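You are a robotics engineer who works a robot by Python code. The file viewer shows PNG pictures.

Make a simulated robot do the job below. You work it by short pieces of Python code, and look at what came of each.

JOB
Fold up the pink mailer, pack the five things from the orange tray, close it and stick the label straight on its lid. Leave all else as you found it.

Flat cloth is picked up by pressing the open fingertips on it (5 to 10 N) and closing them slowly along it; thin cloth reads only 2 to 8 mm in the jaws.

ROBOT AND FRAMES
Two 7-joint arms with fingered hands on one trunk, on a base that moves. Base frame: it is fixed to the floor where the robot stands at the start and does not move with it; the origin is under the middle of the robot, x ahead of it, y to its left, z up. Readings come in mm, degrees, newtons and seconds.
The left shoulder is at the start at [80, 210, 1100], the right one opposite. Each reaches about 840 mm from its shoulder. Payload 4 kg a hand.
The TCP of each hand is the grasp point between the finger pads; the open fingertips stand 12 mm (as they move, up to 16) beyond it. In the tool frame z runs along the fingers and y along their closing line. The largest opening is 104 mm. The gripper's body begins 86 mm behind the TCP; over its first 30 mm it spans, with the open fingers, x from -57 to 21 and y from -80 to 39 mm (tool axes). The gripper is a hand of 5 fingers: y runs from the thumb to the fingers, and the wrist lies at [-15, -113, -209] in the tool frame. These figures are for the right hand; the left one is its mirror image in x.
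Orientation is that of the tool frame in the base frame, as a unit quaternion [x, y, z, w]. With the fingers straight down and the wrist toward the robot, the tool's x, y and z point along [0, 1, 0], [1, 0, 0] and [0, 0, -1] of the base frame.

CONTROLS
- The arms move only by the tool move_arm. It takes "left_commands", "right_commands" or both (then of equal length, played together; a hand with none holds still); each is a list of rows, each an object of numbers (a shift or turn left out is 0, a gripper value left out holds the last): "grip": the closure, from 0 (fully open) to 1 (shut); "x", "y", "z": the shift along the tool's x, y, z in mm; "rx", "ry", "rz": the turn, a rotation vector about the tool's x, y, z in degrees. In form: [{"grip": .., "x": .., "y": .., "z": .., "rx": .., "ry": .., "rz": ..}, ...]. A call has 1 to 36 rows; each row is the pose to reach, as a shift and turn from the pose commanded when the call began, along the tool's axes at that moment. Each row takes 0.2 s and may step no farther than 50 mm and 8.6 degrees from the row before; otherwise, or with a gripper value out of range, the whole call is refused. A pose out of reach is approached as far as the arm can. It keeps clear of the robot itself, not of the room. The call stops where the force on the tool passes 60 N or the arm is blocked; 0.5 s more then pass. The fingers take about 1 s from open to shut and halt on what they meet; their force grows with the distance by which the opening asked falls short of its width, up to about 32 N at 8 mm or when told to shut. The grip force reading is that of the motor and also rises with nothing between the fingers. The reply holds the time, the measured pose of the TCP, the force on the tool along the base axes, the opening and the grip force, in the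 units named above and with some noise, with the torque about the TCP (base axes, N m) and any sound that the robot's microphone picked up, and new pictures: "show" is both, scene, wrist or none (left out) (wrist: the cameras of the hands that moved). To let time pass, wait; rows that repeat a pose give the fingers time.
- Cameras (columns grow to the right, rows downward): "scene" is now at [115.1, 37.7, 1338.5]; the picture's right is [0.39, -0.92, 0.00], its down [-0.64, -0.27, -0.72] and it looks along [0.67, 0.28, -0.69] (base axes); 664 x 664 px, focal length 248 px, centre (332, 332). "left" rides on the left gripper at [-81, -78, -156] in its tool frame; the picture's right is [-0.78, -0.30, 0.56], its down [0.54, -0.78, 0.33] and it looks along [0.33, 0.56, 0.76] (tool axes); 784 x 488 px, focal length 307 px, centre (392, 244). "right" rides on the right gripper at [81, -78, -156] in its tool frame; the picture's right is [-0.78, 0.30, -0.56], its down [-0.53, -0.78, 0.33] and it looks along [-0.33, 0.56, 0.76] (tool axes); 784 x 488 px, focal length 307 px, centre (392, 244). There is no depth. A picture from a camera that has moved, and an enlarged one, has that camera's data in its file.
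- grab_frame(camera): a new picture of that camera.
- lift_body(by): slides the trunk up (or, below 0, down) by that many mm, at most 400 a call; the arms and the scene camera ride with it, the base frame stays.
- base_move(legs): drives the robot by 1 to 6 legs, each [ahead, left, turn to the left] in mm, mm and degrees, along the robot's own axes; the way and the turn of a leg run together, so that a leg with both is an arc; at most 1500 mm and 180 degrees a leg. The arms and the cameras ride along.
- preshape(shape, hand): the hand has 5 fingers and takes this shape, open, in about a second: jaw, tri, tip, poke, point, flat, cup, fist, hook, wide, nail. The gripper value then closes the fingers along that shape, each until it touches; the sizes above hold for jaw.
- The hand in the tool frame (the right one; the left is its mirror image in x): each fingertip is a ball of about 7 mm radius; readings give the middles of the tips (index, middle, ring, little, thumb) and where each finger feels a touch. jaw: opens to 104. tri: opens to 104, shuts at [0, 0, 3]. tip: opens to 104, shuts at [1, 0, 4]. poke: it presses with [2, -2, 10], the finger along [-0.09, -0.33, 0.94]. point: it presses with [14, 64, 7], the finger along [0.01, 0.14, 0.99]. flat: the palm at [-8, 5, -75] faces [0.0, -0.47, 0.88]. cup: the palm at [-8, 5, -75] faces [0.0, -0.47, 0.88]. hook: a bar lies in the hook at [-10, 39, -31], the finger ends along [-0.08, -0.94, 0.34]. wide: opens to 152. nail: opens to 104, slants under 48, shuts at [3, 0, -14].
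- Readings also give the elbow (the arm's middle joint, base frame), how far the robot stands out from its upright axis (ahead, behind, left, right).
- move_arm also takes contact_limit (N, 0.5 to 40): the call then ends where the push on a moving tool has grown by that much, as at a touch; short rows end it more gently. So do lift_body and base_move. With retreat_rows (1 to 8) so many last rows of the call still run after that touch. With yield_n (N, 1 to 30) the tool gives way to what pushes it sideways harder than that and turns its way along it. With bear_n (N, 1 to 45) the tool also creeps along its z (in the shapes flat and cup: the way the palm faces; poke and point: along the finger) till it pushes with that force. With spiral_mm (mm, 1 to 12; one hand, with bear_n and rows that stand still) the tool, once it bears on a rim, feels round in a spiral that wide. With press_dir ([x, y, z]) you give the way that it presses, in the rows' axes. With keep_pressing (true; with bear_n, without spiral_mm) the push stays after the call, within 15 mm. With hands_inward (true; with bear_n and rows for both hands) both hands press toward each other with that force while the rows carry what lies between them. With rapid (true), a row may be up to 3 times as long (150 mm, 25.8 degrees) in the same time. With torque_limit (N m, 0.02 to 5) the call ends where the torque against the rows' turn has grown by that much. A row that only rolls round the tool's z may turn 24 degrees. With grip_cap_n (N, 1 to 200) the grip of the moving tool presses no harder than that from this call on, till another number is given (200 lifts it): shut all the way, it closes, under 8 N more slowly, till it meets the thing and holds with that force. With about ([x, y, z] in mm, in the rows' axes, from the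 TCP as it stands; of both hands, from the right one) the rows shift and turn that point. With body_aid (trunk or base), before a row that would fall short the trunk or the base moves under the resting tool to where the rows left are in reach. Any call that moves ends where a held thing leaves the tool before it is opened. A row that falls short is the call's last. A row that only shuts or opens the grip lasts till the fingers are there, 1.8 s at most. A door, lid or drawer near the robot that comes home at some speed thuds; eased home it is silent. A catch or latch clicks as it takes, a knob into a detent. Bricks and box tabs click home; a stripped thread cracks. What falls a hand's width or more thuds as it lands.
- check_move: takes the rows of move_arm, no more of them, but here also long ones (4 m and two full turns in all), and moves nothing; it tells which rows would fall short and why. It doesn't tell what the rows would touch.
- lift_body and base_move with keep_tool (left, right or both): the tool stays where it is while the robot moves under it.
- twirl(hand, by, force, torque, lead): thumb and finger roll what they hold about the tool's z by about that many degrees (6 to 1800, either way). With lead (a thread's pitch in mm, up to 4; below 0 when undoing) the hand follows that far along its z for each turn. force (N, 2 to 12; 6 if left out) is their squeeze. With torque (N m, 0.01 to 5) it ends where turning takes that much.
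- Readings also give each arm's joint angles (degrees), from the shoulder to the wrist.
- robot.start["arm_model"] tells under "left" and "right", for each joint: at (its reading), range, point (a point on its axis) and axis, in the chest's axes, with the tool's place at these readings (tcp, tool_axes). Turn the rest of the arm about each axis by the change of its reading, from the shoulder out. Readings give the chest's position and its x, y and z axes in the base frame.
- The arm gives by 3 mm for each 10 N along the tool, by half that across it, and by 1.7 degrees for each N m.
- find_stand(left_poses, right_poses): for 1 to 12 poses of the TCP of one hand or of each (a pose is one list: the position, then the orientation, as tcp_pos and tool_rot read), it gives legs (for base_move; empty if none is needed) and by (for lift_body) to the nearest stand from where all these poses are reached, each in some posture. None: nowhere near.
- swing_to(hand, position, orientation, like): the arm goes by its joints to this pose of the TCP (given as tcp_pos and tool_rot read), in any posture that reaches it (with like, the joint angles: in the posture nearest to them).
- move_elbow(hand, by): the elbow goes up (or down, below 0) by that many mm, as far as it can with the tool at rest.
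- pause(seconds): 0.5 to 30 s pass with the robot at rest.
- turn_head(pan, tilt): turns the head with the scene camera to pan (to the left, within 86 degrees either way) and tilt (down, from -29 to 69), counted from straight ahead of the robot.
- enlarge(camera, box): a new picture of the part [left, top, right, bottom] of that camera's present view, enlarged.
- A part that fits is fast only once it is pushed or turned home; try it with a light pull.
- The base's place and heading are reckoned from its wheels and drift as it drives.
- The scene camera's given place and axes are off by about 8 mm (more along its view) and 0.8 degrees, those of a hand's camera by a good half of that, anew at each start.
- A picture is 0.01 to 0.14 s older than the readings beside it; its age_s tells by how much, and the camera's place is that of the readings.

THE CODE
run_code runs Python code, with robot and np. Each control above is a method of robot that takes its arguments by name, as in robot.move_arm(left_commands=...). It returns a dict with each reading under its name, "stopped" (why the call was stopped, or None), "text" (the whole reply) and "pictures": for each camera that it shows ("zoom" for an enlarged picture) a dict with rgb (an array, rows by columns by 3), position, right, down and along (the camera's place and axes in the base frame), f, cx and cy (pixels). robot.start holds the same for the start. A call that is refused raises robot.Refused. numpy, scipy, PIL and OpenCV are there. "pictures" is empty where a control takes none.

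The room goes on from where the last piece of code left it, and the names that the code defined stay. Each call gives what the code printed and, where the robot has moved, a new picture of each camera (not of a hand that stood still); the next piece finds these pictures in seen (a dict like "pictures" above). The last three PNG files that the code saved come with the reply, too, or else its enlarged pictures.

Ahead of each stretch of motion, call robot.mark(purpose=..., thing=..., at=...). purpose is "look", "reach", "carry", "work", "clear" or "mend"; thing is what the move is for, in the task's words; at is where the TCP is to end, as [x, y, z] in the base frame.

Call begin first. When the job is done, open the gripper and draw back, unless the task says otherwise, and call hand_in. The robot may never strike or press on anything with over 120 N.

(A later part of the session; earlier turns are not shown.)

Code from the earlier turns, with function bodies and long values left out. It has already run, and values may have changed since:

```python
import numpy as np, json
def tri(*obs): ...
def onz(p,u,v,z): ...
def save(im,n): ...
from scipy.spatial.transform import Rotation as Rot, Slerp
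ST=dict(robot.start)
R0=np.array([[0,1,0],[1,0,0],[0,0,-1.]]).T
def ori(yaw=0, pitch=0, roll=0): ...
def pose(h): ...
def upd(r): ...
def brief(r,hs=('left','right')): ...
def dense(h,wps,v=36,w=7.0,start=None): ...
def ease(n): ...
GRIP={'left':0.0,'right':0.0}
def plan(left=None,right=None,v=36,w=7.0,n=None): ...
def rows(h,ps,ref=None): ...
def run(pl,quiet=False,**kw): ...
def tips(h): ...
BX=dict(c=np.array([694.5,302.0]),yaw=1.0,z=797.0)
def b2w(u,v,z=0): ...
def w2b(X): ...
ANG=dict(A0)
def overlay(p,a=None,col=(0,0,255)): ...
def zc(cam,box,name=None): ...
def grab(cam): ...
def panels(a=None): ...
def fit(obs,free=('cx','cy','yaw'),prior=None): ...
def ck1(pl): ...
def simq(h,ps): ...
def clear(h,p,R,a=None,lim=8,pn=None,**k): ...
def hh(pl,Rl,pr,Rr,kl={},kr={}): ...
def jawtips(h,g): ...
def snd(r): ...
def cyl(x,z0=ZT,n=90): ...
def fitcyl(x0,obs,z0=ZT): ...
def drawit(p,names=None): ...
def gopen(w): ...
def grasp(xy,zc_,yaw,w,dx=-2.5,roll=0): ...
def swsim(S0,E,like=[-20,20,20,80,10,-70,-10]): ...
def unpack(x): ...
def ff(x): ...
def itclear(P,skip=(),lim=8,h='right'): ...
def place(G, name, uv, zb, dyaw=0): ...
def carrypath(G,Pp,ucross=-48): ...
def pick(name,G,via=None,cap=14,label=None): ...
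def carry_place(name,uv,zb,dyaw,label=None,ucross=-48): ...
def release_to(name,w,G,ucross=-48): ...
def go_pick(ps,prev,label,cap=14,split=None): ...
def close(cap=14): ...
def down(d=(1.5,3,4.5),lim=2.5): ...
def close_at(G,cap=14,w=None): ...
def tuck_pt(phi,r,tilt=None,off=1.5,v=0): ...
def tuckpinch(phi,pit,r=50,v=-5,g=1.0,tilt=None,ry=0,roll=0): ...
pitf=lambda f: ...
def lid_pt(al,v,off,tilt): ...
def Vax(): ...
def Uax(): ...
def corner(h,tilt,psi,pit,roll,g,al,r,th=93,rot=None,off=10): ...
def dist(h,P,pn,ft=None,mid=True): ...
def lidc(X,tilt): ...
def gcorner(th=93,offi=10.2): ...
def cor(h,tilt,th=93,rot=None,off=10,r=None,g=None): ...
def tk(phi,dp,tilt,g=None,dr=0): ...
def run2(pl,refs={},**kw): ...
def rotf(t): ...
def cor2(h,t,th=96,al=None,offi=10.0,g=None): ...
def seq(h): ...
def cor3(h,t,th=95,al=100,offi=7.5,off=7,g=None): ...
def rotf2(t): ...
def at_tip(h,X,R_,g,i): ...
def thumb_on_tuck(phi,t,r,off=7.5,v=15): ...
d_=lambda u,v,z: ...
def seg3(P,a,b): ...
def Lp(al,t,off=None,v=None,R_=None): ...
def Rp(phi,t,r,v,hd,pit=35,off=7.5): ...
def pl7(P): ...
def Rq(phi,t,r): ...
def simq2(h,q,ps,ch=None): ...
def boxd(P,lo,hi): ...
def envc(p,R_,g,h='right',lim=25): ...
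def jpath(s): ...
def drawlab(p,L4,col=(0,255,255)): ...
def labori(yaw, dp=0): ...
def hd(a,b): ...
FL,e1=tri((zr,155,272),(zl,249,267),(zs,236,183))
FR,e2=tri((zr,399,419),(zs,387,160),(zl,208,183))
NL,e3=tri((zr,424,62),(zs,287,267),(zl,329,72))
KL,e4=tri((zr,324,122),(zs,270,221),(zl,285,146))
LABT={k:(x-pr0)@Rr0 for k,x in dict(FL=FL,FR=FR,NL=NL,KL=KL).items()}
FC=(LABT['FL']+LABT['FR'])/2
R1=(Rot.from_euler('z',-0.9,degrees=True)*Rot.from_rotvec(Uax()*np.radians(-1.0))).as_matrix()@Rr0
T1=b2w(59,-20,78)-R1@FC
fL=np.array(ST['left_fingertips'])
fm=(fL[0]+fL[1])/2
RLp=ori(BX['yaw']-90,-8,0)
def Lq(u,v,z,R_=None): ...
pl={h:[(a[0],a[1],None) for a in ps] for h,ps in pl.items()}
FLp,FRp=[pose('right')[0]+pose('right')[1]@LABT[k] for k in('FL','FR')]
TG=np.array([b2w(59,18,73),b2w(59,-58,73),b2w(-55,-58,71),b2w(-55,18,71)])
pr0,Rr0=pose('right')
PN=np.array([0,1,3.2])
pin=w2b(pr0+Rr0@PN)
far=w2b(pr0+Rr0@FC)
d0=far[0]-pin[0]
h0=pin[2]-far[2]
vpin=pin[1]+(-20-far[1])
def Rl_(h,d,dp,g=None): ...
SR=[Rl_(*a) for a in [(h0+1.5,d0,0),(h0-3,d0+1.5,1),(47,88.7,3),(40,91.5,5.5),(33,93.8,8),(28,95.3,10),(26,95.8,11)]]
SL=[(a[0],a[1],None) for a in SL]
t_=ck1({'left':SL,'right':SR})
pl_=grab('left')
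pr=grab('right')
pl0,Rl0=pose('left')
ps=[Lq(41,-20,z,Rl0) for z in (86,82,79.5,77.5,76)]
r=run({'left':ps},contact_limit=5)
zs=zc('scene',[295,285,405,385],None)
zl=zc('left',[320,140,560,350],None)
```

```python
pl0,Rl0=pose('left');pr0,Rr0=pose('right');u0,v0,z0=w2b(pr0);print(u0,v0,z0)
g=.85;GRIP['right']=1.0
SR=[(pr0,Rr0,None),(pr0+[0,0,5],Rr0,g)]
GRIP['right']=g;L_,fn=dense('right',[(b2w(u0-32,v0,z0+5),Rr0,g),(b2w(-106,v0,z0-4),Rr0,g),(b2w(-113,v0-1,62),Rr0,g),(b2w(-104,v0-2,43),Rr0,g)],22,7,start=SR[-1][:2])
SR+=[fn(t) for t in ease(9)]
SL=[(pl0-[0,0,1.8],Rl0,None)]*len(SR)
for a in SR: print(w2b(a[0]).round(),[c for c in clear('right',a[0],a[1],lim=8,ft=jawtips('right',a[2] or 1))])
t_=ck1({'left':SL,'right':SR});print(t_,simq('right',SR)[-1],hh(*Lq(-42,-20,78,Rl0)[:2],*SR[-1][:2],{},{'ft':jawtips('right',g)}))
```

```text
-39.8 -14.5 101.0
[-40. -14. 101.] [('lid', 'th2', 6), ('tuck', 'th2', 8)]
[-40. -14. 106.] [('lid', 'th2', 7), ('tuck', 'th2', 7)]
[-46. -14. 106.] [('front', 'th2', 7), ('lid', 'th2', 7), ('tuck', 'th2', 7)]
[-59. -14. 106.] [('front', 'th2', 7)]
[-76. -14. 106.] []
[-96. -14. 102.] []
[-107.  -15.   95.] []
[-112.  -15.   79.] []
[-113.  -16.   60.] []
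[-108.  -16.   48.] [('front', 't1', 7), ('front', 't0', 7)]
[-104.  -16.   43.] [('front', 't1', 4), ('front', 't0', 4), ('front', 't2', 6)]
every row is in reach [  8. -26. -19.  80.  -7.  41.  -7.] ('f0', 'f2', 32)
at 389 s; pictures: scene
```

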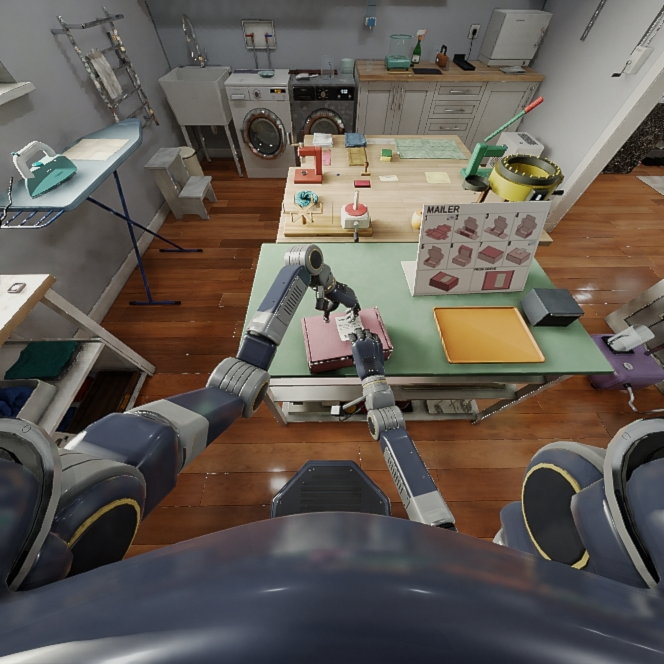

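```python
robot.mark(purpose='clear',thing='label',at=SR[-1][0].round().tolist())
r=run({'left':SL,'right':SR});snd(r);print(w2b(pose('right')[0]),w2b(tips('left')[0]))
zs=zc('scene',[295,285,405,385],None);zl=zc('left',[320,140,580,370],None)
save(drawlab(zs,TG),'a.png');save(zl['rgb'],'b.png')
```

```text
t 392.1 stopped: None
left [641.9, 325.9, 890.4] [0.992, 0.1, -0.002, -0.072] F [1.0, -0.8, -0.4] gap 52.1 gf 0.2 q [-11.8, 46.1, -12.1, 53.8, 32.9, -83.2, -57.0]
right [499.2, 272.0, 877.2] [0.526, 0.679, 0.376, 0.347] F [-17.0, -1.9, 52.3] gap 13.4 gf 0.1 q [7.2, -29.3, -17.5, 86.9, -7.6, 39.3, -6.3]
  >> right_touch: [[6.3, 10.3, 4.4], [-10.8, 9.0, 4.6], -, -, [1.6, -21.5, -19.1]]
['time: 392.1']
[-112.7  -14.1   73.8] [ 31.9 -21.9  78.3]
at 392 s; pictures: scene, right, a.png, b.png
```

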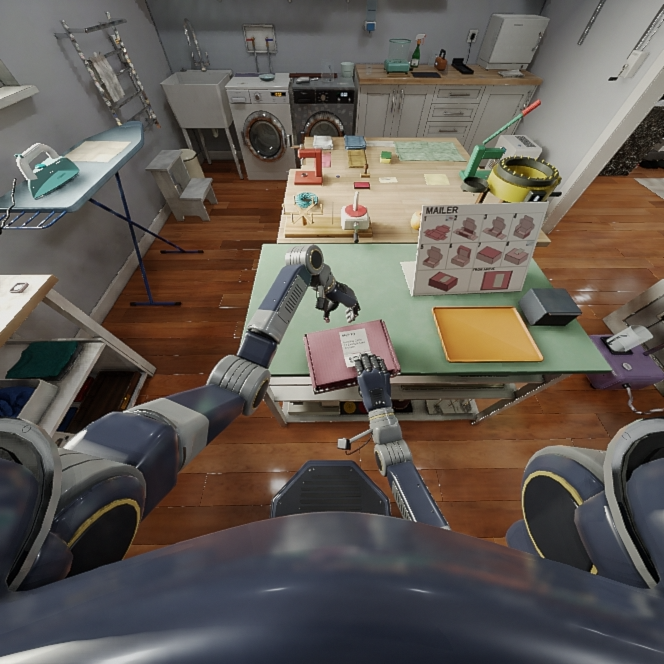

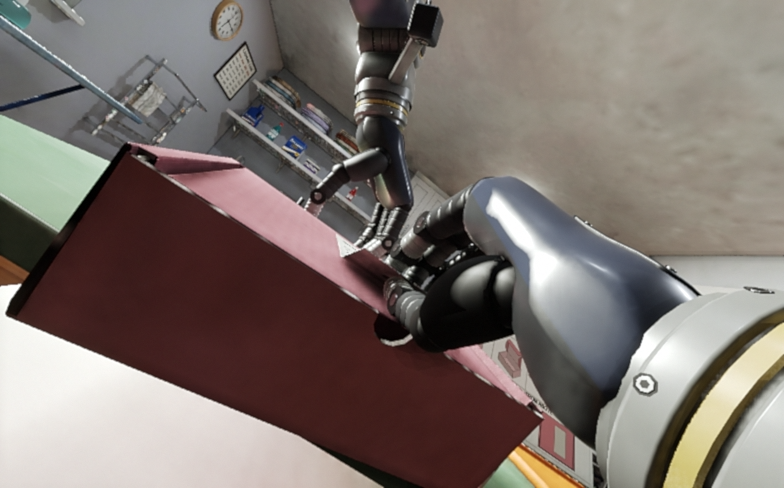

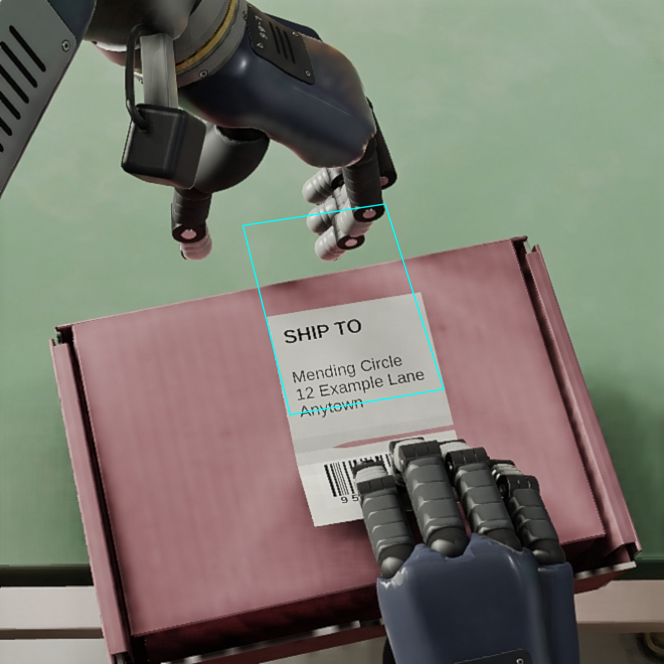

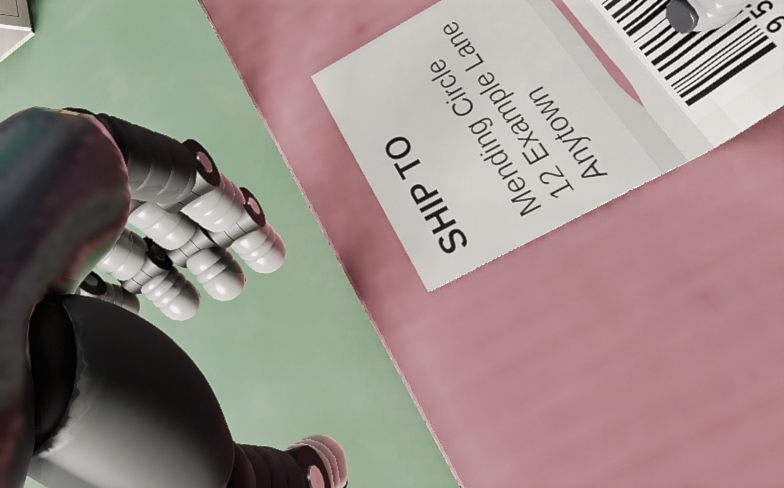

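```python
print(r['text'][:1800])
zs=zc('scene',[295,300,415,420],'a.png');zr=zc('right',[310,210,470,360],'b.png');pl_=grab('left');save(pl_['rgb'],'c.png');pr=grab('right')
```

```text
time: 392.1
left_tcp_pos: [641.9, 325.9, 890.4]
left_tool_rot: [0.992, 0.1, -0.002, -0.072]
left_force: [1.0, -0.8, -0.4]
left_ft_torque: [0.0, -0.02, -0.03]
left_finger_gap: 52.1
left_grasp_force: 0.2
left_shape: jaw
left_fingertips: [[-6.1, 33.3, 3.9], [12.0, 32.8, 3.5], [27.9, 34.0, -0.5], [42.2, 35.7, -12.0], [-0.3, -33.9, 3.2]]
left_joint angles: [-11.8, 46.1, -12.1, 53.8, 32.9, -83.2, -57.0]
left_elbow: [372.1, 519.0, 1041.5]
right_tcp_pos: [499.2, 272.0, 877.2]
right_tool_rot: [0.526, 0.679, 0.376, 0.347]
right_force: [-17.0, -1.9, 52.3]
right_ft_torque: [-0.13, 1.0, -0.1]
right_finger_gap: 13.4
right_grasp_force: 0.1
right_shape: jaw
right_fingertips: [[5.7, 14.9, 4.0], [-10.9, 15.4, 4.2], [-27.2, 14.9, -0.5], [-42.0, 17.1, -12.4], [1.6, 2.1, -3.1]]
right_touch: [[6.3, 10.3, 4.4], [-10.8, 9.0, 4.6], -, -, [1.6, -21.5, -19.1]]
right_joint angles: [7.2, -29.3, -17.5, 86.9, -7.6, 39.3, -6.3]
right_elbow: [11.2, 146.0, 1015.8]
left joints allow a turn about the tool's z of: [40.0, -150.0]
right joints allow a turn about the tool's z of: [30.0, -150.0]
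trunk travel left (down, up): [-641.0, 199.0]
robot x, y, heading: [97.0, 342.8, 0.7]
stands out: [615.0, 270.0, 287.0, 282.0]
chest position: [86.6, 344.2, 1266.8]
chest axes: [[0.9999, 0.0104, 0.0051], [-0.0104, 0.9999, -0.0003], [-0.0051, 0.0002, 1.0]]
head pan, tilt: [0.1, 55.9]
at 392 s; pictures: a.png, b.png, c.png
```

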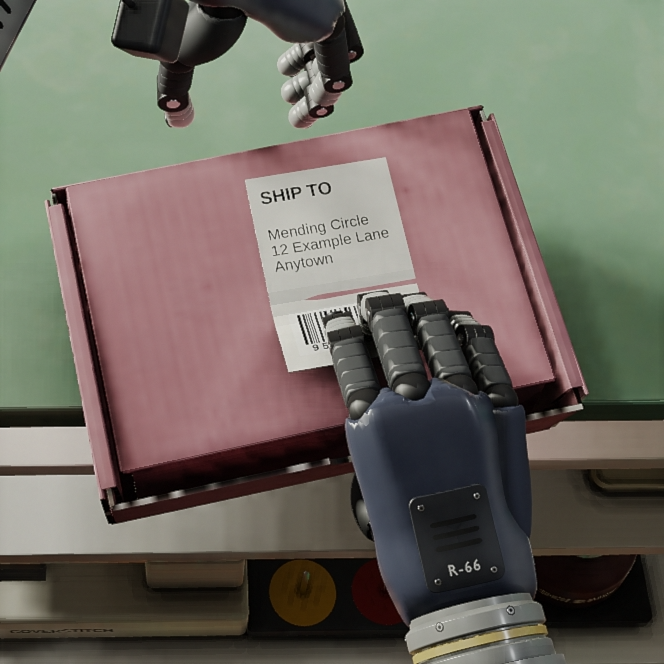

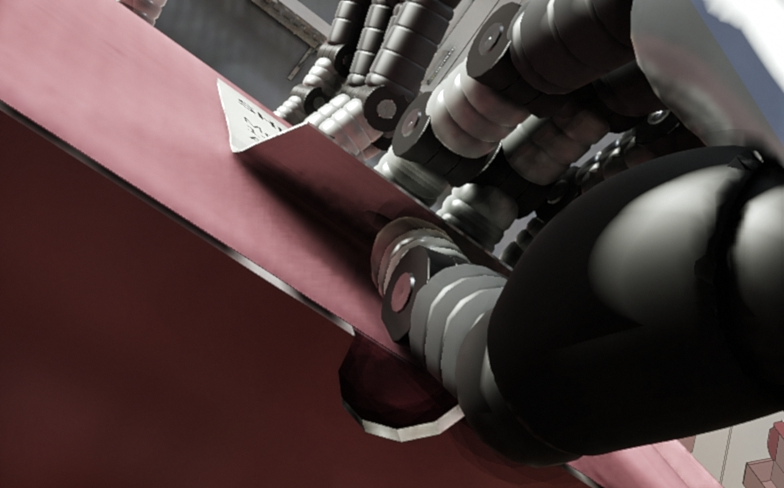

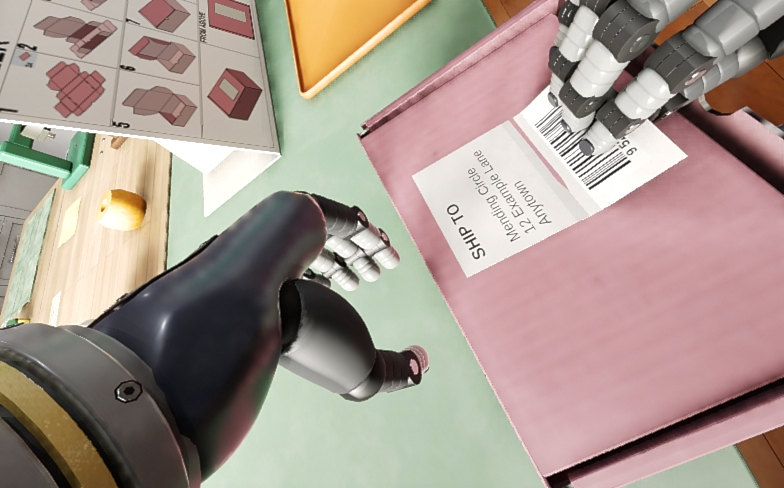

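```python
P={}
P['lidBL']=tri((zs,68,186),(pl_,545,477),(pr,243,168));P['lidBR']=tri((zs,470,110),(pl_,361,137))
P['frontTL']=tri((zs,113,507),(pr,132,148));P['frontTR']=tri((zs,581,406),(pr,540,415));P['frontBL']=tri((zs,113,521),(pr,8,315))
P['lidFL']=tri((zs,121,470),(pr,158,172))
P['labFL']=tri((zs,246,180),(pl_,468,277));P['labFR']=tri((zs,386,158),(pl_,412,175));P['labNL']=tri((zs,289,372),(pl_,688,156),(zr,308,122));P['labKL']=tri((zs,273,316),(pl_,596,215),(zr,234,152))
for k,v in P.items(): print(k,v)
print('table edge',onz(zs,20,409,800.4),onz(zs,640,402,800.4))
print(tips('right').round(1));pr0,Rr0m=pose('right');print([ (pr0+Rr0m@np.array(t)).round(1) for t in ([6.3,10.3,4.4],[1.6,-21.5,-19.1])],SR[-1][0])
save(pr['rgb'],'a.png')
```

```text
lidBL (array([588.2, 420.9, 891.4]), [2.0, 0.6, 1.4])
lidBR (array([635.1, 204.3, 900.6]), [0.3, 0.3])
frontTL (array([424. , 389.9, 863.8]), [0.5, 0.5])
frontTR (array([476.1, 160.9, 870.2]), [0.4, 0.4])
frontBL (array([443.8, 394.5, 790. ]), [0.7, 0.7])
lidFL (array([443.1, 388.1, 860.8]), [1.7, 1.7])
labFL (array([593.8, 326. , 891.2]), [0.7, 0.7])
labFR (array([607.5, 250.7, 894. ]), [0.2, 0.2])
labNL (array([483.8, 305.7, 888.5]), [0.2, 1.0, 0.8])
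labKL (array([522.1, 312.5, 876.7]), [1.2, 2.1, 1.6])
table edge [503.1 446.9 800.4] [510.7 106.8 800.4]
[[508.3 280.6 887.9]
 [512.1 264.5 889.5]
 [511.1 247.8 892.6]
 [504.8 232.  901.3]
 [497.1 273.5 880.4]]
[array([506.4, 280.5, 883.7]), array([472.6, 267.3, 867.3])] [508.18653474 271.41120148 846.4       ]
at 392 s; pictures: a.png
```

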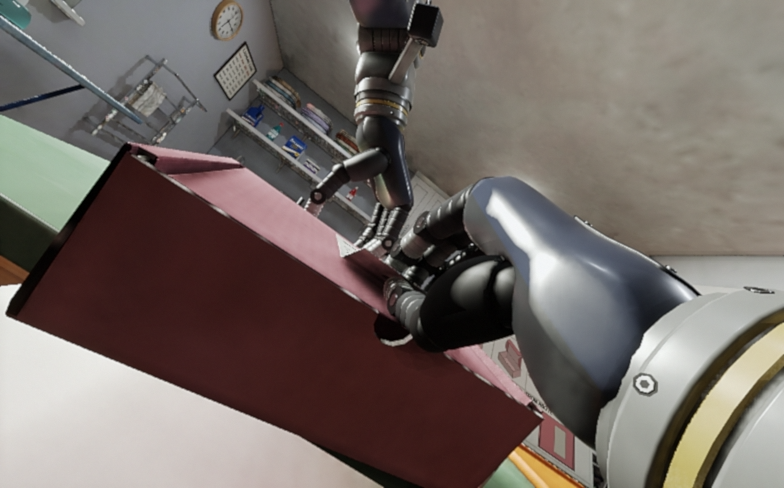

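```python
CR=(SR[-1][0].copy(),Rr0.copy());pl0,Rl0=pose('left')
zz=[853,861,869,876,883,889,894,899,903,906];xx=np.interp(zz,[846,880,906],[508.2,507,511])
SR=[(np.array([x,271.4+(z-846)/60*2,z]),Rr0,.85) for x,z in zip(xx,zz)]
SL=[(pl0+d,Rl0,None) for d in np.array([[2,0,10],[2,0,26],[-3,-1,38],[-14,-3,42],[-28,-6,41],[-40,-8,38],[-46,-9,34],[-48,-10,31],[-48,-10,29],[-48,-10,28]])]
t_=robot.check_move(left_commands=rows('left',SL),right_commands=rows('right',SR,CR))['text'];print(t_[:60],hh(*SL[-1][:2],*SR[-1][:2]));assert 'every row' in t_
robot.mark(purpose='mend',thing='mailer tipped on the table edge',at=SR[-1][0].round().tolist())
r=run2({'left':SL,'right':SR},{'right':CR});snd(r);print(r['right_fingertips'],r['chest position'])
zs=zc('scene',[295,295,415,415],'a.png');zr=zc('right',[310,230,470,360],'b.png');pl_=grab('left');pr=grab('right')
```

```text
every row is in reach
left fingertips at the last pose, as n ('f0', 't1', 57)
t 395.5 stopped: None
left [594.6, 316.3, 917.7] [0.992, 0.1, -0.005, -0.072] F [-0.5, -0.8, 0.6] gap 52.1 gf 0.0 q [-12.7, 39.1, -13.2, 71.8, 31.4, -91.4, -49.0]
right [510.5, 274.1, 906.8] [0.529, 0.684, 0.368, 0.341] F [0.8, -0.4, -0.3] gap 14.4 gf 0.0 q [6.9, -31.0, -18.4, 95.1, -7.6, 31.4, -7.0]
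  >> right_touch: [-, -, -, -, [-2.0, -8.0, 0.9]]
['time: 395.5']
[[5.7, 13.6, 4.4], [-10.9, 15.4, 4.2], [-27.2, 14.9, -0.5], [-42.0, 17.1, -12.4], [-0.9, -14.9, 3.0]] [96.8, 344.2, 1266.0]
at 395 s; pictures: scene, right, left, a.png, b.png
```

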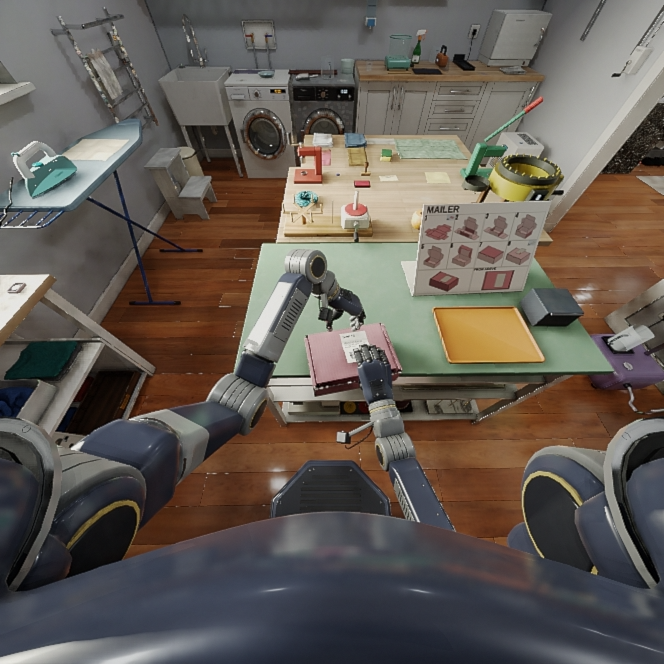

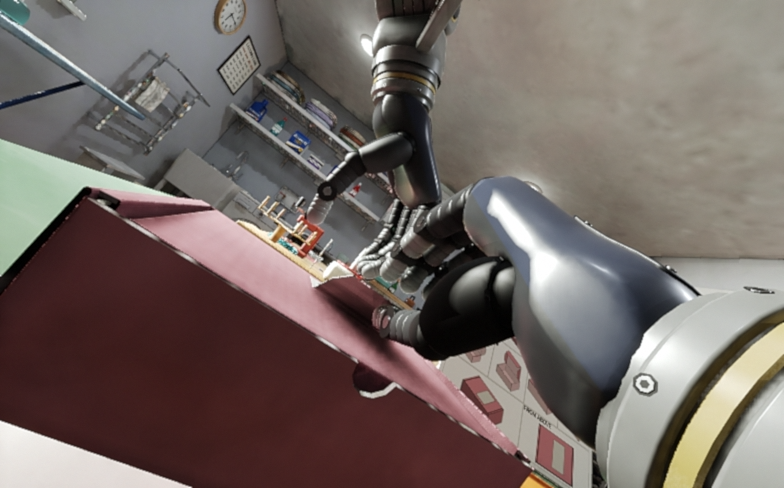

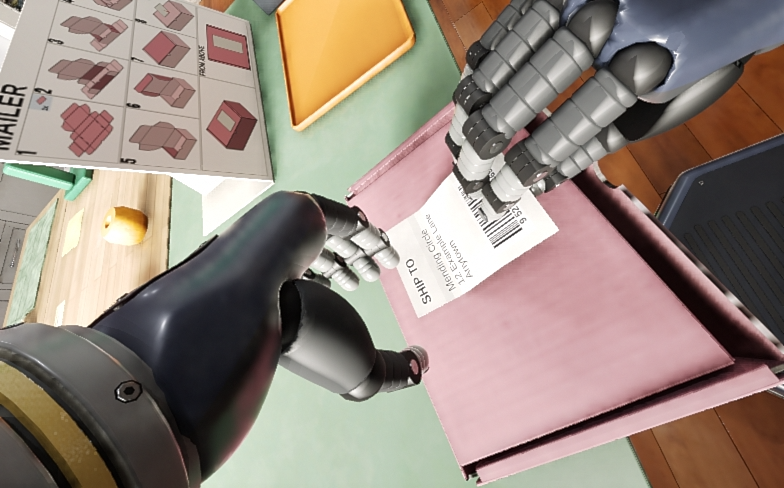

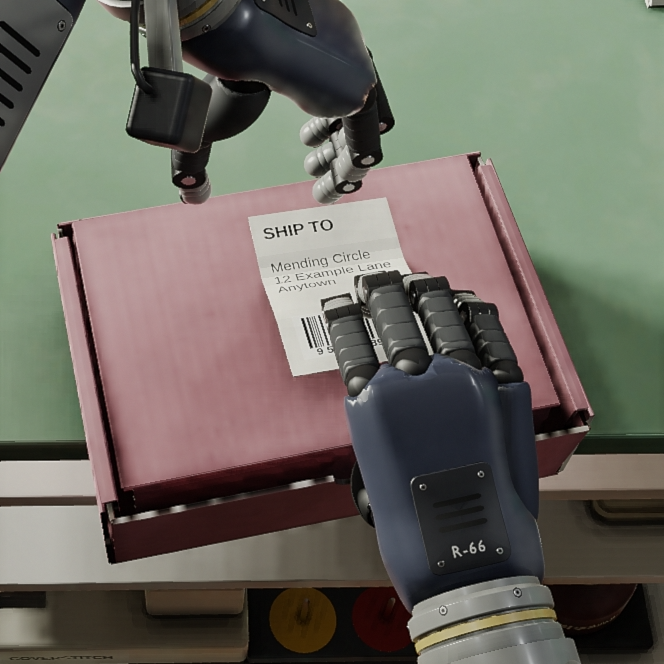

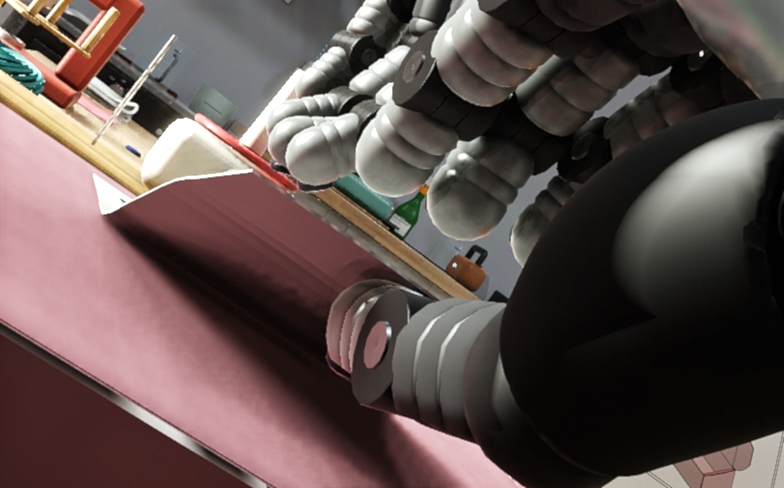

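```python
P={}
P['lidBL']=tri((zs,73,222),(pl_,467,463),(pr,214,208));P['lidBR']=tri((zs,467,155),(pl_,352,201))
P['frontTL']=tri((zs,112,519),(pr,90,198));P['frontTR']=tri((zs,588,428),(pr,529,466));P['lidFL']=tri((zs,121,487),(pl_,733,364),(pr,122,219))
P['sideBL']=tri((zs,53,237),(pl_,478,486));P['sideFL']=tri((zs,98,505),(pl_,781,381))
P['labFL']=tri((zs,249,217),(pl_,417,317),(zr,93,174));P['labNL']=tri((zs,293,376),(pl_,558,231),(zr,252,171))
for k,v in P.items(): print(k,v)
BX['c']=np.array([547,297.]);BX['yaw']=12.8;ANG.update(back=85,lid=97,front=87)
obs=[(zs,'lid',1,73,222),(zs,'lid',0,467,155),(zs,'lid',2,121,487),(zs,'front',2,110,519),(zs,'front',3,588,428),(zs,'front',1,112,563),(zs,'oL',2,53,237),(zs,'oL',3,98,505),(zs,'oR',2,491,162),(zs,'oR',3,594,414),(pl_,'lid',1,467,463),(pl_,'lid',2,733,364),(pl_,'oL',2,478,486),(pr,'lid',1,214,208),(pr,'front',2,90,198),(pr,'front',3,529,466),(pr,'lid',2,122,219)]
fit(obs,free=('cx','cy','yaw','lid','back','front'))
for k,v in P.items(): print(k,w2b(v[0]))
print('thumb',w2b(tips('right')[4]),'L',w2b(tips('left')[0]),w2b(tips('left')[1]));save(overlay(zs,col=(0,255,255)),'a.png')
```

```text
lidBL (array([595.2, 417.2, 876. ]), [1.8, 2.0, 2.0])
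lidBR (array([641.1, 202.4, 877.6]), [1.3, 1.3])
frontTL (array([432.6, 389.2, 873.8]), [0.3, 0.3])
frontTR (array([481.3, 158.3, 874.1]), [0.1, 0.1])
lidFL (array([450. , 386.1, 869.1]), [0.7, 0.9, 1.5])
sideBL (array([592.5, 428.6, 869.9]), [1.1, 1.1])
sideFL (array([439.6, 395. , 873.4]), [0.9, 0.9])
labFL (array([602.8, 322.5, 875.6]), [1.0, 1.3, 0.5])
labNL (array([495.2, 303.1, 900.9]), [0.8, 0.5, 0.6])
{'cx': 537.3, 'cy': 292.2, 'yaw': 12.1, 'lid': 97.0, 'back': 86.1, 'front': 86.1} res [0.9 1.2 0.7 1.1 0.4 1.2 3.4 4.1 3.4 3.8 2.9 0.9 1.6 2.8 2.6 1.7 1.9]
lidBL [ 82.8 110.1  72.6]
lidBR [  82.6 -109.6   74.2]
frontTL [-82.1 116.8  70.4]
frontTR [ -82.8 -119.2   70.7]
lidFL [-65.7 110.1  65.7]
sideBL [ 82.5 121.8  66.5]
sideFL [-74. 121.  70.]
labFL [70.4 15.9 72.2]
labNL [-38.9  19.5  97.5]
thumb [-34.9 -14.1  89.1] L [ 54.6 -20.7 105.6] [ 72.8 -20.5 106.2]
at 395 s; pictures: a.png
```

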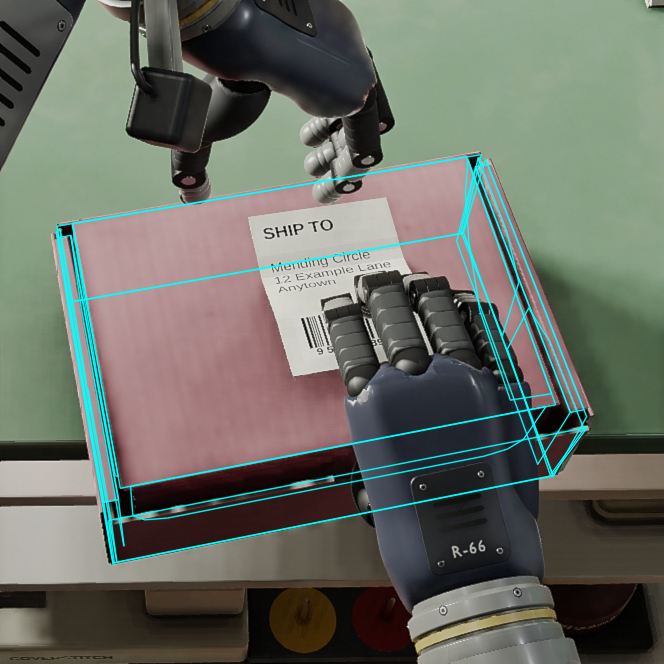

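```python
pr0,Rr0=pose('right');pl0,Rl0=pose('left');u0,v0,z0=w2b(pr0);print(u0,v0,z0,clear('right',pr0,Rr0,lim=14))
SR=[(b2w(u0-du,v0,z0-dz),Rr0,None) for du,dz in [(2,.5),(4.5,1.5),(6.5,2.5),(7.5,3),(7.5,3)]]
print(clear('right',*SR[-1][:2],lim=14),clear('right',b2w(u0-32,v0,z0-3),Rr0,lim=14))
SL=[Lq(*a,Rl0) for a in [(58,-20,101),(50,-20,94),(44,-20,87),(42,-20,83),(42,-20,81)]]
print(hh(*Lq(42,-20,78,Rl0)[:2],*SR[-1][:2]));t_=ck1({'left':SL,'right':SR});assert 'every row' in t_
robot.mark(purpose='mend',thing='label clinging to the thumb',at=SL[-1][0].round().tolist())
r=run({'left':SL,'right':SR});snd(r)
r=upd(robot.move_arm(left_commands=[{}]*6,bear_n=18,keep_pressing=True,press_dir=[float(x) for x in np.array([0,0,-1.])@pose('left')[1]]));brief(r);snd(r);print(w2b(tips('left')[0]),w2b(tips('left')[1]))
zs=zc('scene',[295,295,415,415],'a.png');zr=zc('right',[310,230,470,360],'b.png')
```

```text
-30.0 -12.1 103.4 [('front', 'th2', 11), ('front', 'th1', 12), ('lid', 'th2', 11), ('lid', 't4', 12), ('tuck', 'th2', 12)]
[('front', 'th2', 6), ('front', 't4', 12), ('front', 'th1', 12), ('lid', 'th2', 8), ('lid', 't4', 10), ('tuck', 'th2', 8), ('tuck', 't4', 11)] [('front', 'th2', 3), ('front', 't4', 4), ('lid', 't4', 11), ('tuck', 't4', 11)]
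('f0', 't1', 43)
t 397.0 stopped: None
left [573.3, 313.1, 893.0] [0.992, 0.1, -0.005, -0.072] F [-1.3, 0.7, 0.4] gap 52.1 gf 0.0 q [-13.3, 34.1, -14.0, 74.6, 30.3, -88.8, -48.5]
right [505.0, 272.2, 902.6] [0.529, 0.684, 0.368, 0.341] F [0.0, 0.4, 0.2] gap 17.6 gf 0.1 q [6.4, -32.1, -17.8, 94.9, -7.8, 32.9, -6.9]
  >> right_touch: [-, -, -, -, [-0.4, -8.6, 2.6]]
['time: 397.0']
t 399.0 stopped: None
left [574.0, 311.9, 889.5] [0.993, 0.099, -0.002, -0.059] F [-2.2, 0.2, 17.8] gap 51.2 gf 0.0 q [-13.1, 33.4, -13.7, 74.4, 31.1, -87.1, -49.5]
right [502.0, 273.3, 903.4] [0.529, 0.683, 0.368, 0.342] F [0.2, 0.6, 0.0] gap 14.9 gf 0.1 q [6.4, -32.0, -17.8, 94.7, -7.7, 32.8, -6.9]
  >> left_touch: [[-9.6, 33.0, 11.5], [11.7, 31.0, 10.1], -, -, -]
  >> right_touch: [-, -, -, -, [-0.5, -7.5, 3.3]]
['time: 399.0']
[ 34.  -18.7  78.6] [ 50.6 -20.   79.5]
at 399 s; pictures: scene, right, left, a.png, b.png
```

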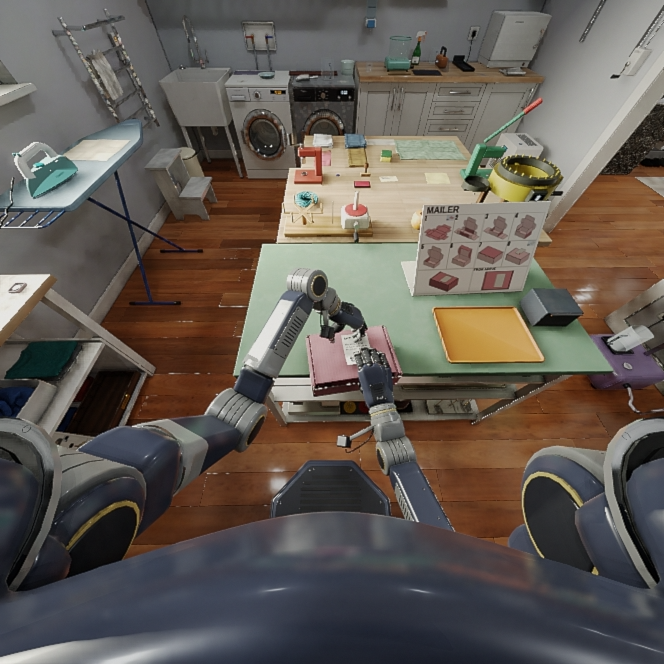

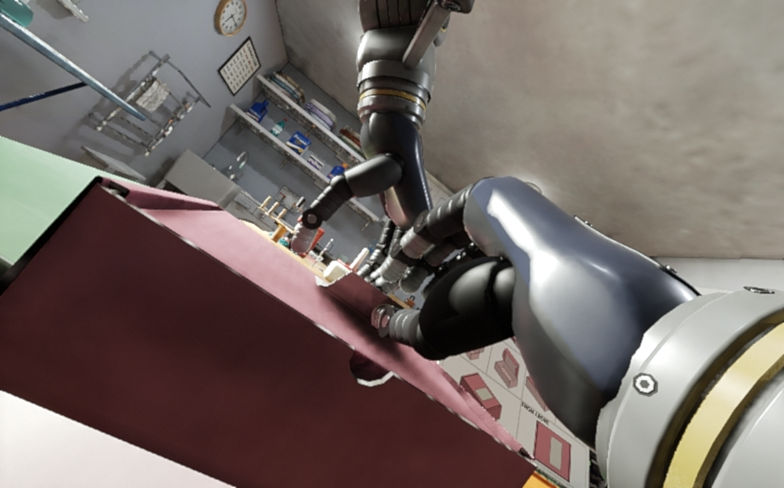

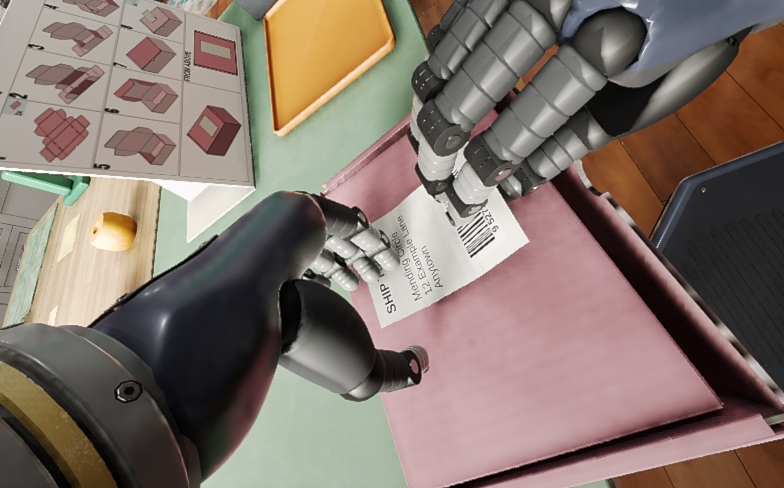

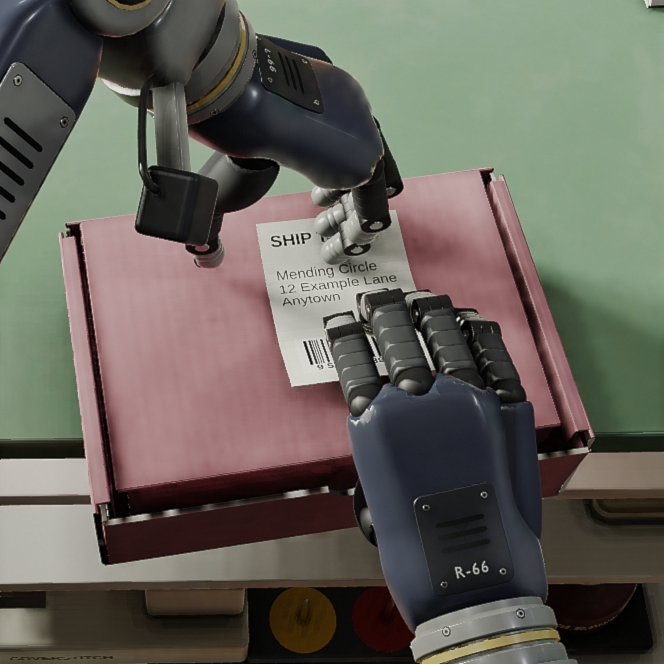

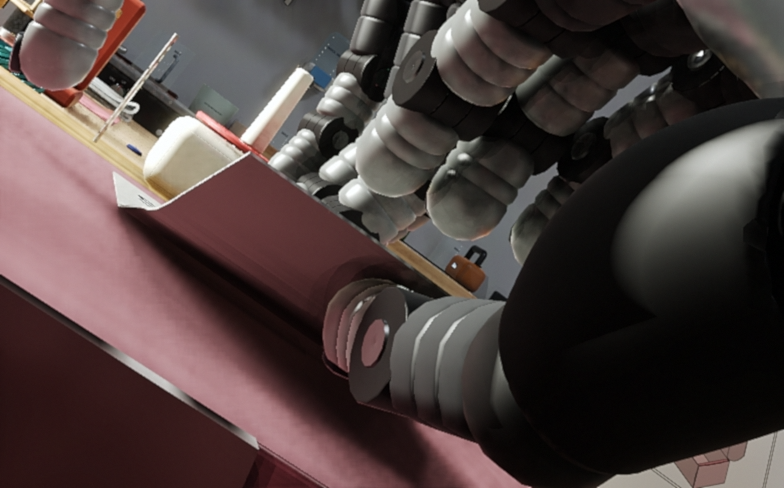

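```python
pr0,Rr0=pose('right');u0,v0,z0=w2b(pr0)
SR=[(b2w(u0-du,v0,z0+dz),Rr0,None) for du,dz in [(2.5,0),(5,0),(8,.3),(11,.6),(14,1),(18,1.3),(22,1.6)]]
robot.mark(purpose='mend',thing='label clinging to the thumb',at=SR[-1][0].round().tolist())
r=run({'right':SR},contact_limit=10);snd(r);print(r['left_force'],w2b(pose('right')[0]),r['right_fingertips'])
zs=zc('scene',[295,295,415,415],'a.png');zr=zc('right',[300,230,460,360],'b.png');pl_=grab('left');save(pl_['rgb'],'c.png')
```

```text
t 401.7 stopped: None
right [481.8, 266.4, 904.7] [0.53, 0.683, 0.368, 0.343] F [-0.7, 0.2, 0.1] gap 15.5 gf 0.0 q [4.7, -35.7, -15.7, 96.3, -8.3, 35.2, -6.3]
  >> left_touch: [[-9.2, 34.4, 11.9], [11.9, 31.9, 12.5], -, -, -]
['time: 401.7']
[-3.6, 2.6, 19.2] [-59.7 -13.6 101.3] [[5.7, 13.6, 4.4], [-10.9, 15.4, 4.2], [-27.2, 14.9, -0.5], [-42.0, 17.1, -12.4], [-0.1, -15.1, 3.0]]
at 402 s; pictures: scene, right, a.png, b.png, c.png
```

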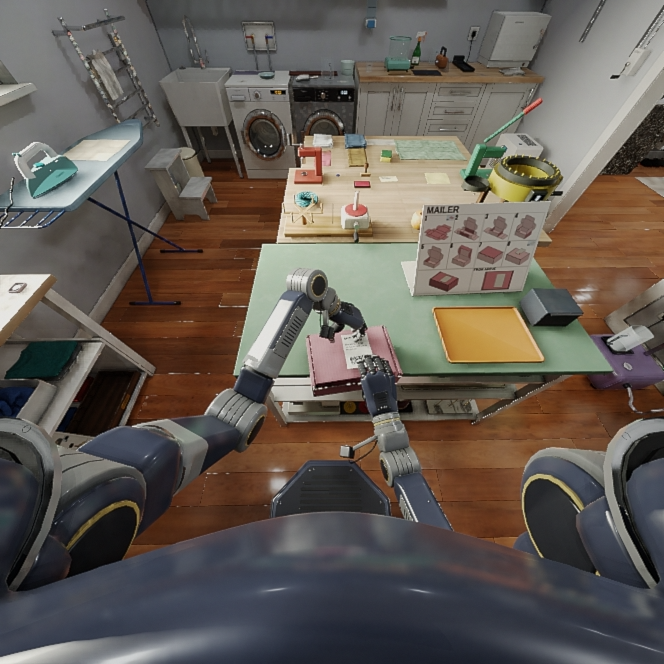

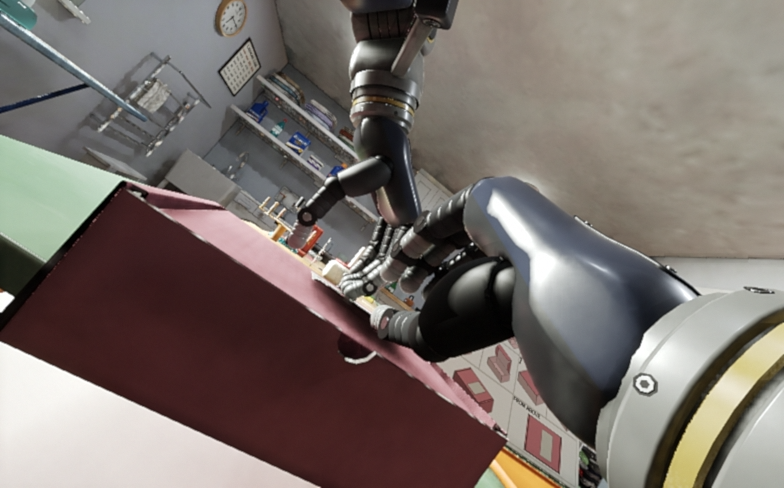

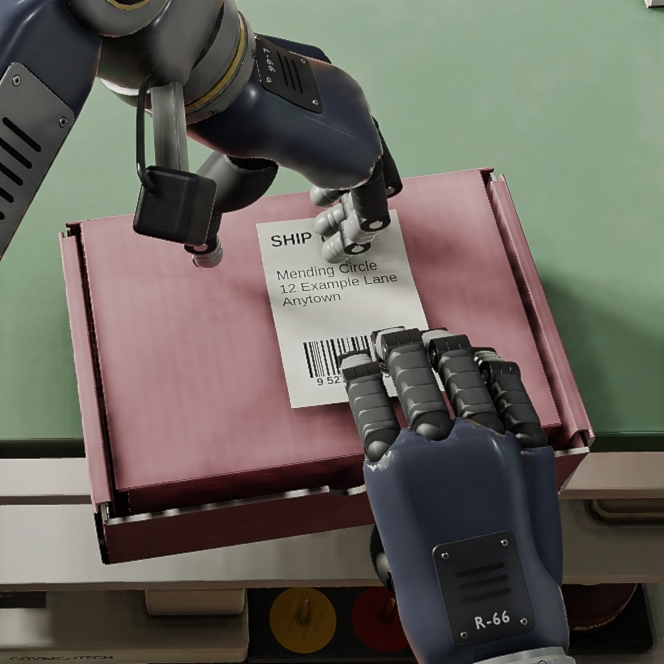

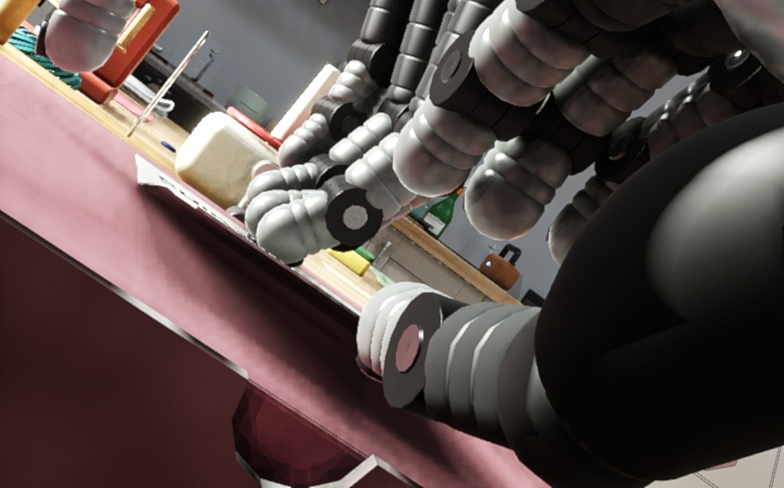

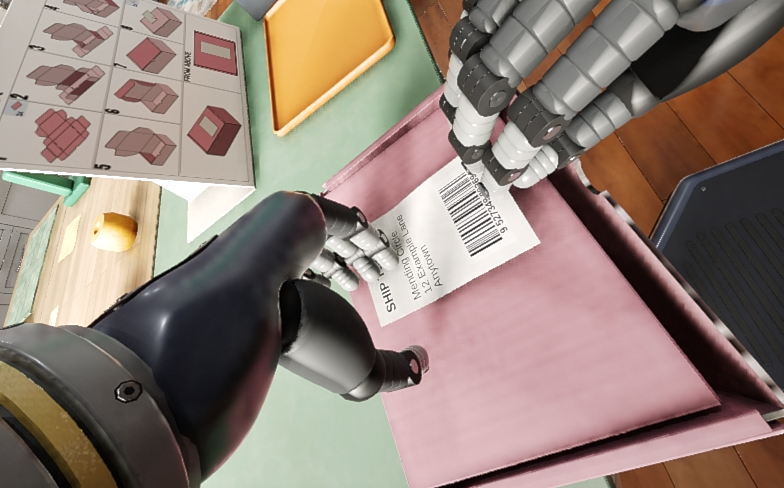

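```python
pr=grab('right')
obs=[(zs,'lid',1,80,226),(zs,'lid',0,478,171),(zs,'lid',2,116,489),(zs,'front',2,104,520),(zs,'front',3,588,449),(zs,'front',1,105,563),(zs,'oL',2,60,236),(zs,'oL',3,92,504),(zs,'oR',2,503,177),(zs,'oR',3,594,435),(pl_,'lid',2,720,407),(pr,'lid',1,225,208),(pr,'front',2,124,186),(pr,'front',3,505,440)]
fit(obs,free=('cx','cy','yaw','lid','back','front'))
print(tri((zs,104,520),(pr,124,186)),tri((zs,588,449),(pr,505,440)),panels()['front'].round(1))
pr0,Rr0=pose('right');pl0,Rl0=pose('left');u0,v0,z0=w2b(pr0);print(u0,v0,z0,np.degrees(Rot.from_matrix(Rr0@R0.T).as_euler('ZXY')))
RP=ori(BX['yaw'],60,0);g=.85;ftr=jawtips('right',g)
GRIP['right']=g
SR1=plan(right=[(b2w(-92,-9,z0+1),Slerp([0,1],Rot.from_matrix([Rr0,RP]))(.5).as_matrix(),g),(b2w(-112,-5,92),RP,g),(b2w(-116,-1,62),RP,g),(b2w(-108,1,42),RP,g)],v=22)['right']
for a in SR1: print(w2b(a[0]).round(),clear('right',a[0],a[1],lim=9,ft=ftr))
print(ck1({'right':SR1}),simq('right',SR1)[-1])
D=92
for roll in(0,):
    RLs=ori(BX['yaw']-90,-6,roll);fi=np.array(ST['left_fingertips'][0]);LS=(b2w(D+92,-2,58)-RLs@fi,RLs,None);print(ck1({'left':[(pl0+[0,0,25],Rl0,None),(LS[0]+[0,0,50],RLs,None),LS]}),simq('left',[(LS[0]+[0,0,50],RLs,None),LS,LS])[-1])
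```

```text
{'cx': 530.8, 'cy': 292.0, 'yaw': 9.5, 'lid': 96.8, 'back': 86.1, 'front': 85.8} res [1.4 0.3 0.8 1.8 0.7 1.3 3.3 4.1 3.7 4.  2.2 3.3 1.2 2.4]
(array([429.7, 393.8, 875.1]), [0.5, 0.5]) (array([468.9, 160. , 873.5]), [0.1, 0.1]) [[473.2 162.3 803.4]
 [434.  395.7 803.4]
 [428.7 394.8 875.9]
 [467.9 161.4 875.9]]
-52.5 -17.1 101.3 [ 11.76499897  -4.49785473 -60.2897478 ]
[-62. -15. 102.] [('front', 'th2', 3), ('front', 't4', 4)]
[-81. -11. 102.] [('front', 't4', 5)]
[-100.   -8.  101.] []
[-113.   -5.   89.] []
[-116.   -2.   69.] []
[-113.    0.   51.] []
[-108.    1.   42.] [('front', 't0', 6), ('front', 't1', 6), ('front', 't2', 9)]
every row is in reach [  8. -39. -19.  82.  -5.  51.  -8.]
every row is in reach [ -9.  60.  -9.  24.  38. -73. -74.]
at 402 s; pictures: scene
```

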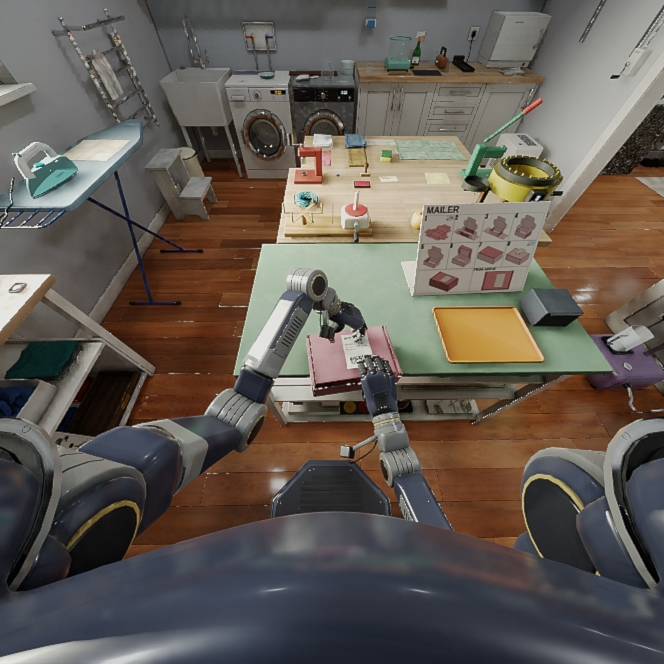

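```python
SR1=[(a[0]+[0,0,2 if i<2 else 0],a[1],a[2]) for i,a in enumerate(SR1)]
robot.mark(purpose='mend',thing='mailer overhanging the table edge',at=SR1[-1][0].round().tolist())
r=run({'right':SR1});snd(r);print(r['left_force'],w2b(pose('right')[0]),w2b(tips('right')[0]))
assert np.linalg.norm(r['right_force'])<3
pl0,Rl0=pose('left');pr0,Rr0=pose('right');CL=(pl0+np.array([.5,-.3,-0.3*r['left_force'][2]]),Rl0)
D=90;sh=[-3,3,11,20,29,37,44,51,57,63,68,73,78]
SR=[(b2w(-101.5+s,1,42),RP,None) for s in sh]
i0=w2b(tips('left')[0]);print(i0)
sl=Slerp([0,1],Rot.from_matrix([Rl0,RLs]))
LW=[(0,-0.6,0),(3,-.6,0),(11,-.6,0),(20,-.6,0),(30,4,0),(48,14,.1),(76,22,.3),(106,24,.55),(131,20,.8),(144,8,1),(148,-6,1),(148,-16,1),(148,-20,1)]
SL=[]
for du,dz,s in LW:
    R_=sl(s).as_matrix();SL.append((b2w(i0[0]+du*(D+92-i0[0])/148 if du>30 else i0[0]+du,i0[1]*(1-s)-2*s,i0[2]+dz)-R_@fi,R_,None))
c0=BX['c'].copy();Uv=Uax()
for a,b,s in zip(SL,SR,sh):
    BX['c']=c0+Uv[:2]*max(s,0);print(s,w2b(a[0]+a[1]@fi).round(),[c for c in clear('left',a[0],a[1],lim=6)][:3],hh(*a[:2],*b[:2])[2]);BX['c']=c0.copy()
t_=robot.check_move(left_commands=rows('left',SL,CL),right_commands=rows('right',SR))['text'];print(t_[:40])
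```

```text
t 403.5 stopped: None
right [423.8, 276.9, 844.7] [0.557, 0.662, 0.384, 0.323] F [0.3, -1.1, -0.1] gap 15.5 gf 0.1 q [7.9, -39.0, -18.4, 82.5, -5.1, 51.7, -7.9]
  >> left_touch: [[-10.2, 35.6, 11.6], [11.8, 31.9, 11.9], -, -, -]
['time: 403.5']
[-1.9, 2.3, 18.7] [-108.     2.9   41.3] [-97.5   8.6  50.9]
[ 41.1 -21.   79.8]
-3 [ 41. -21.  79.] [('back', 't2', 4), ('lid', 't1', -2), ('lid', 't0', -1)] 122
3 [ 41. -21.  79.] [('back', 't2', 4), ('lid', 't1', -2), ('lid', 't0', -1)] 119
11 [ 41. -21.  79.] [('back', 't2', 4), ('lid', 't1', -2), ('lid', 't0', -1)] 119
20 [ 41. -21.  79.] [('back', 't2', 4), ('lid', 't1', -2), ('lid', 't0', -1)] 119
29 [ 42. -21.  84.] [('lid', 't1', 2), ('lid', 't0', 4)] 121
37 [ 50. -19.  94.] [] 131
44 [ 70. -15. 102.] [] 152
51 [ 91. -11. 104.] [] 173
57 [109.  -6. 100.] [] 189
63 [115.  -2.  88.] [] 193
68 [114.  -2.  74.] [] 190
73 [109.  -2.  64.] [] 185
78 [104.  -2.  60.] [] 179
every row is in reach
left fingertips at
at 403 s; pictures: scene, right
```

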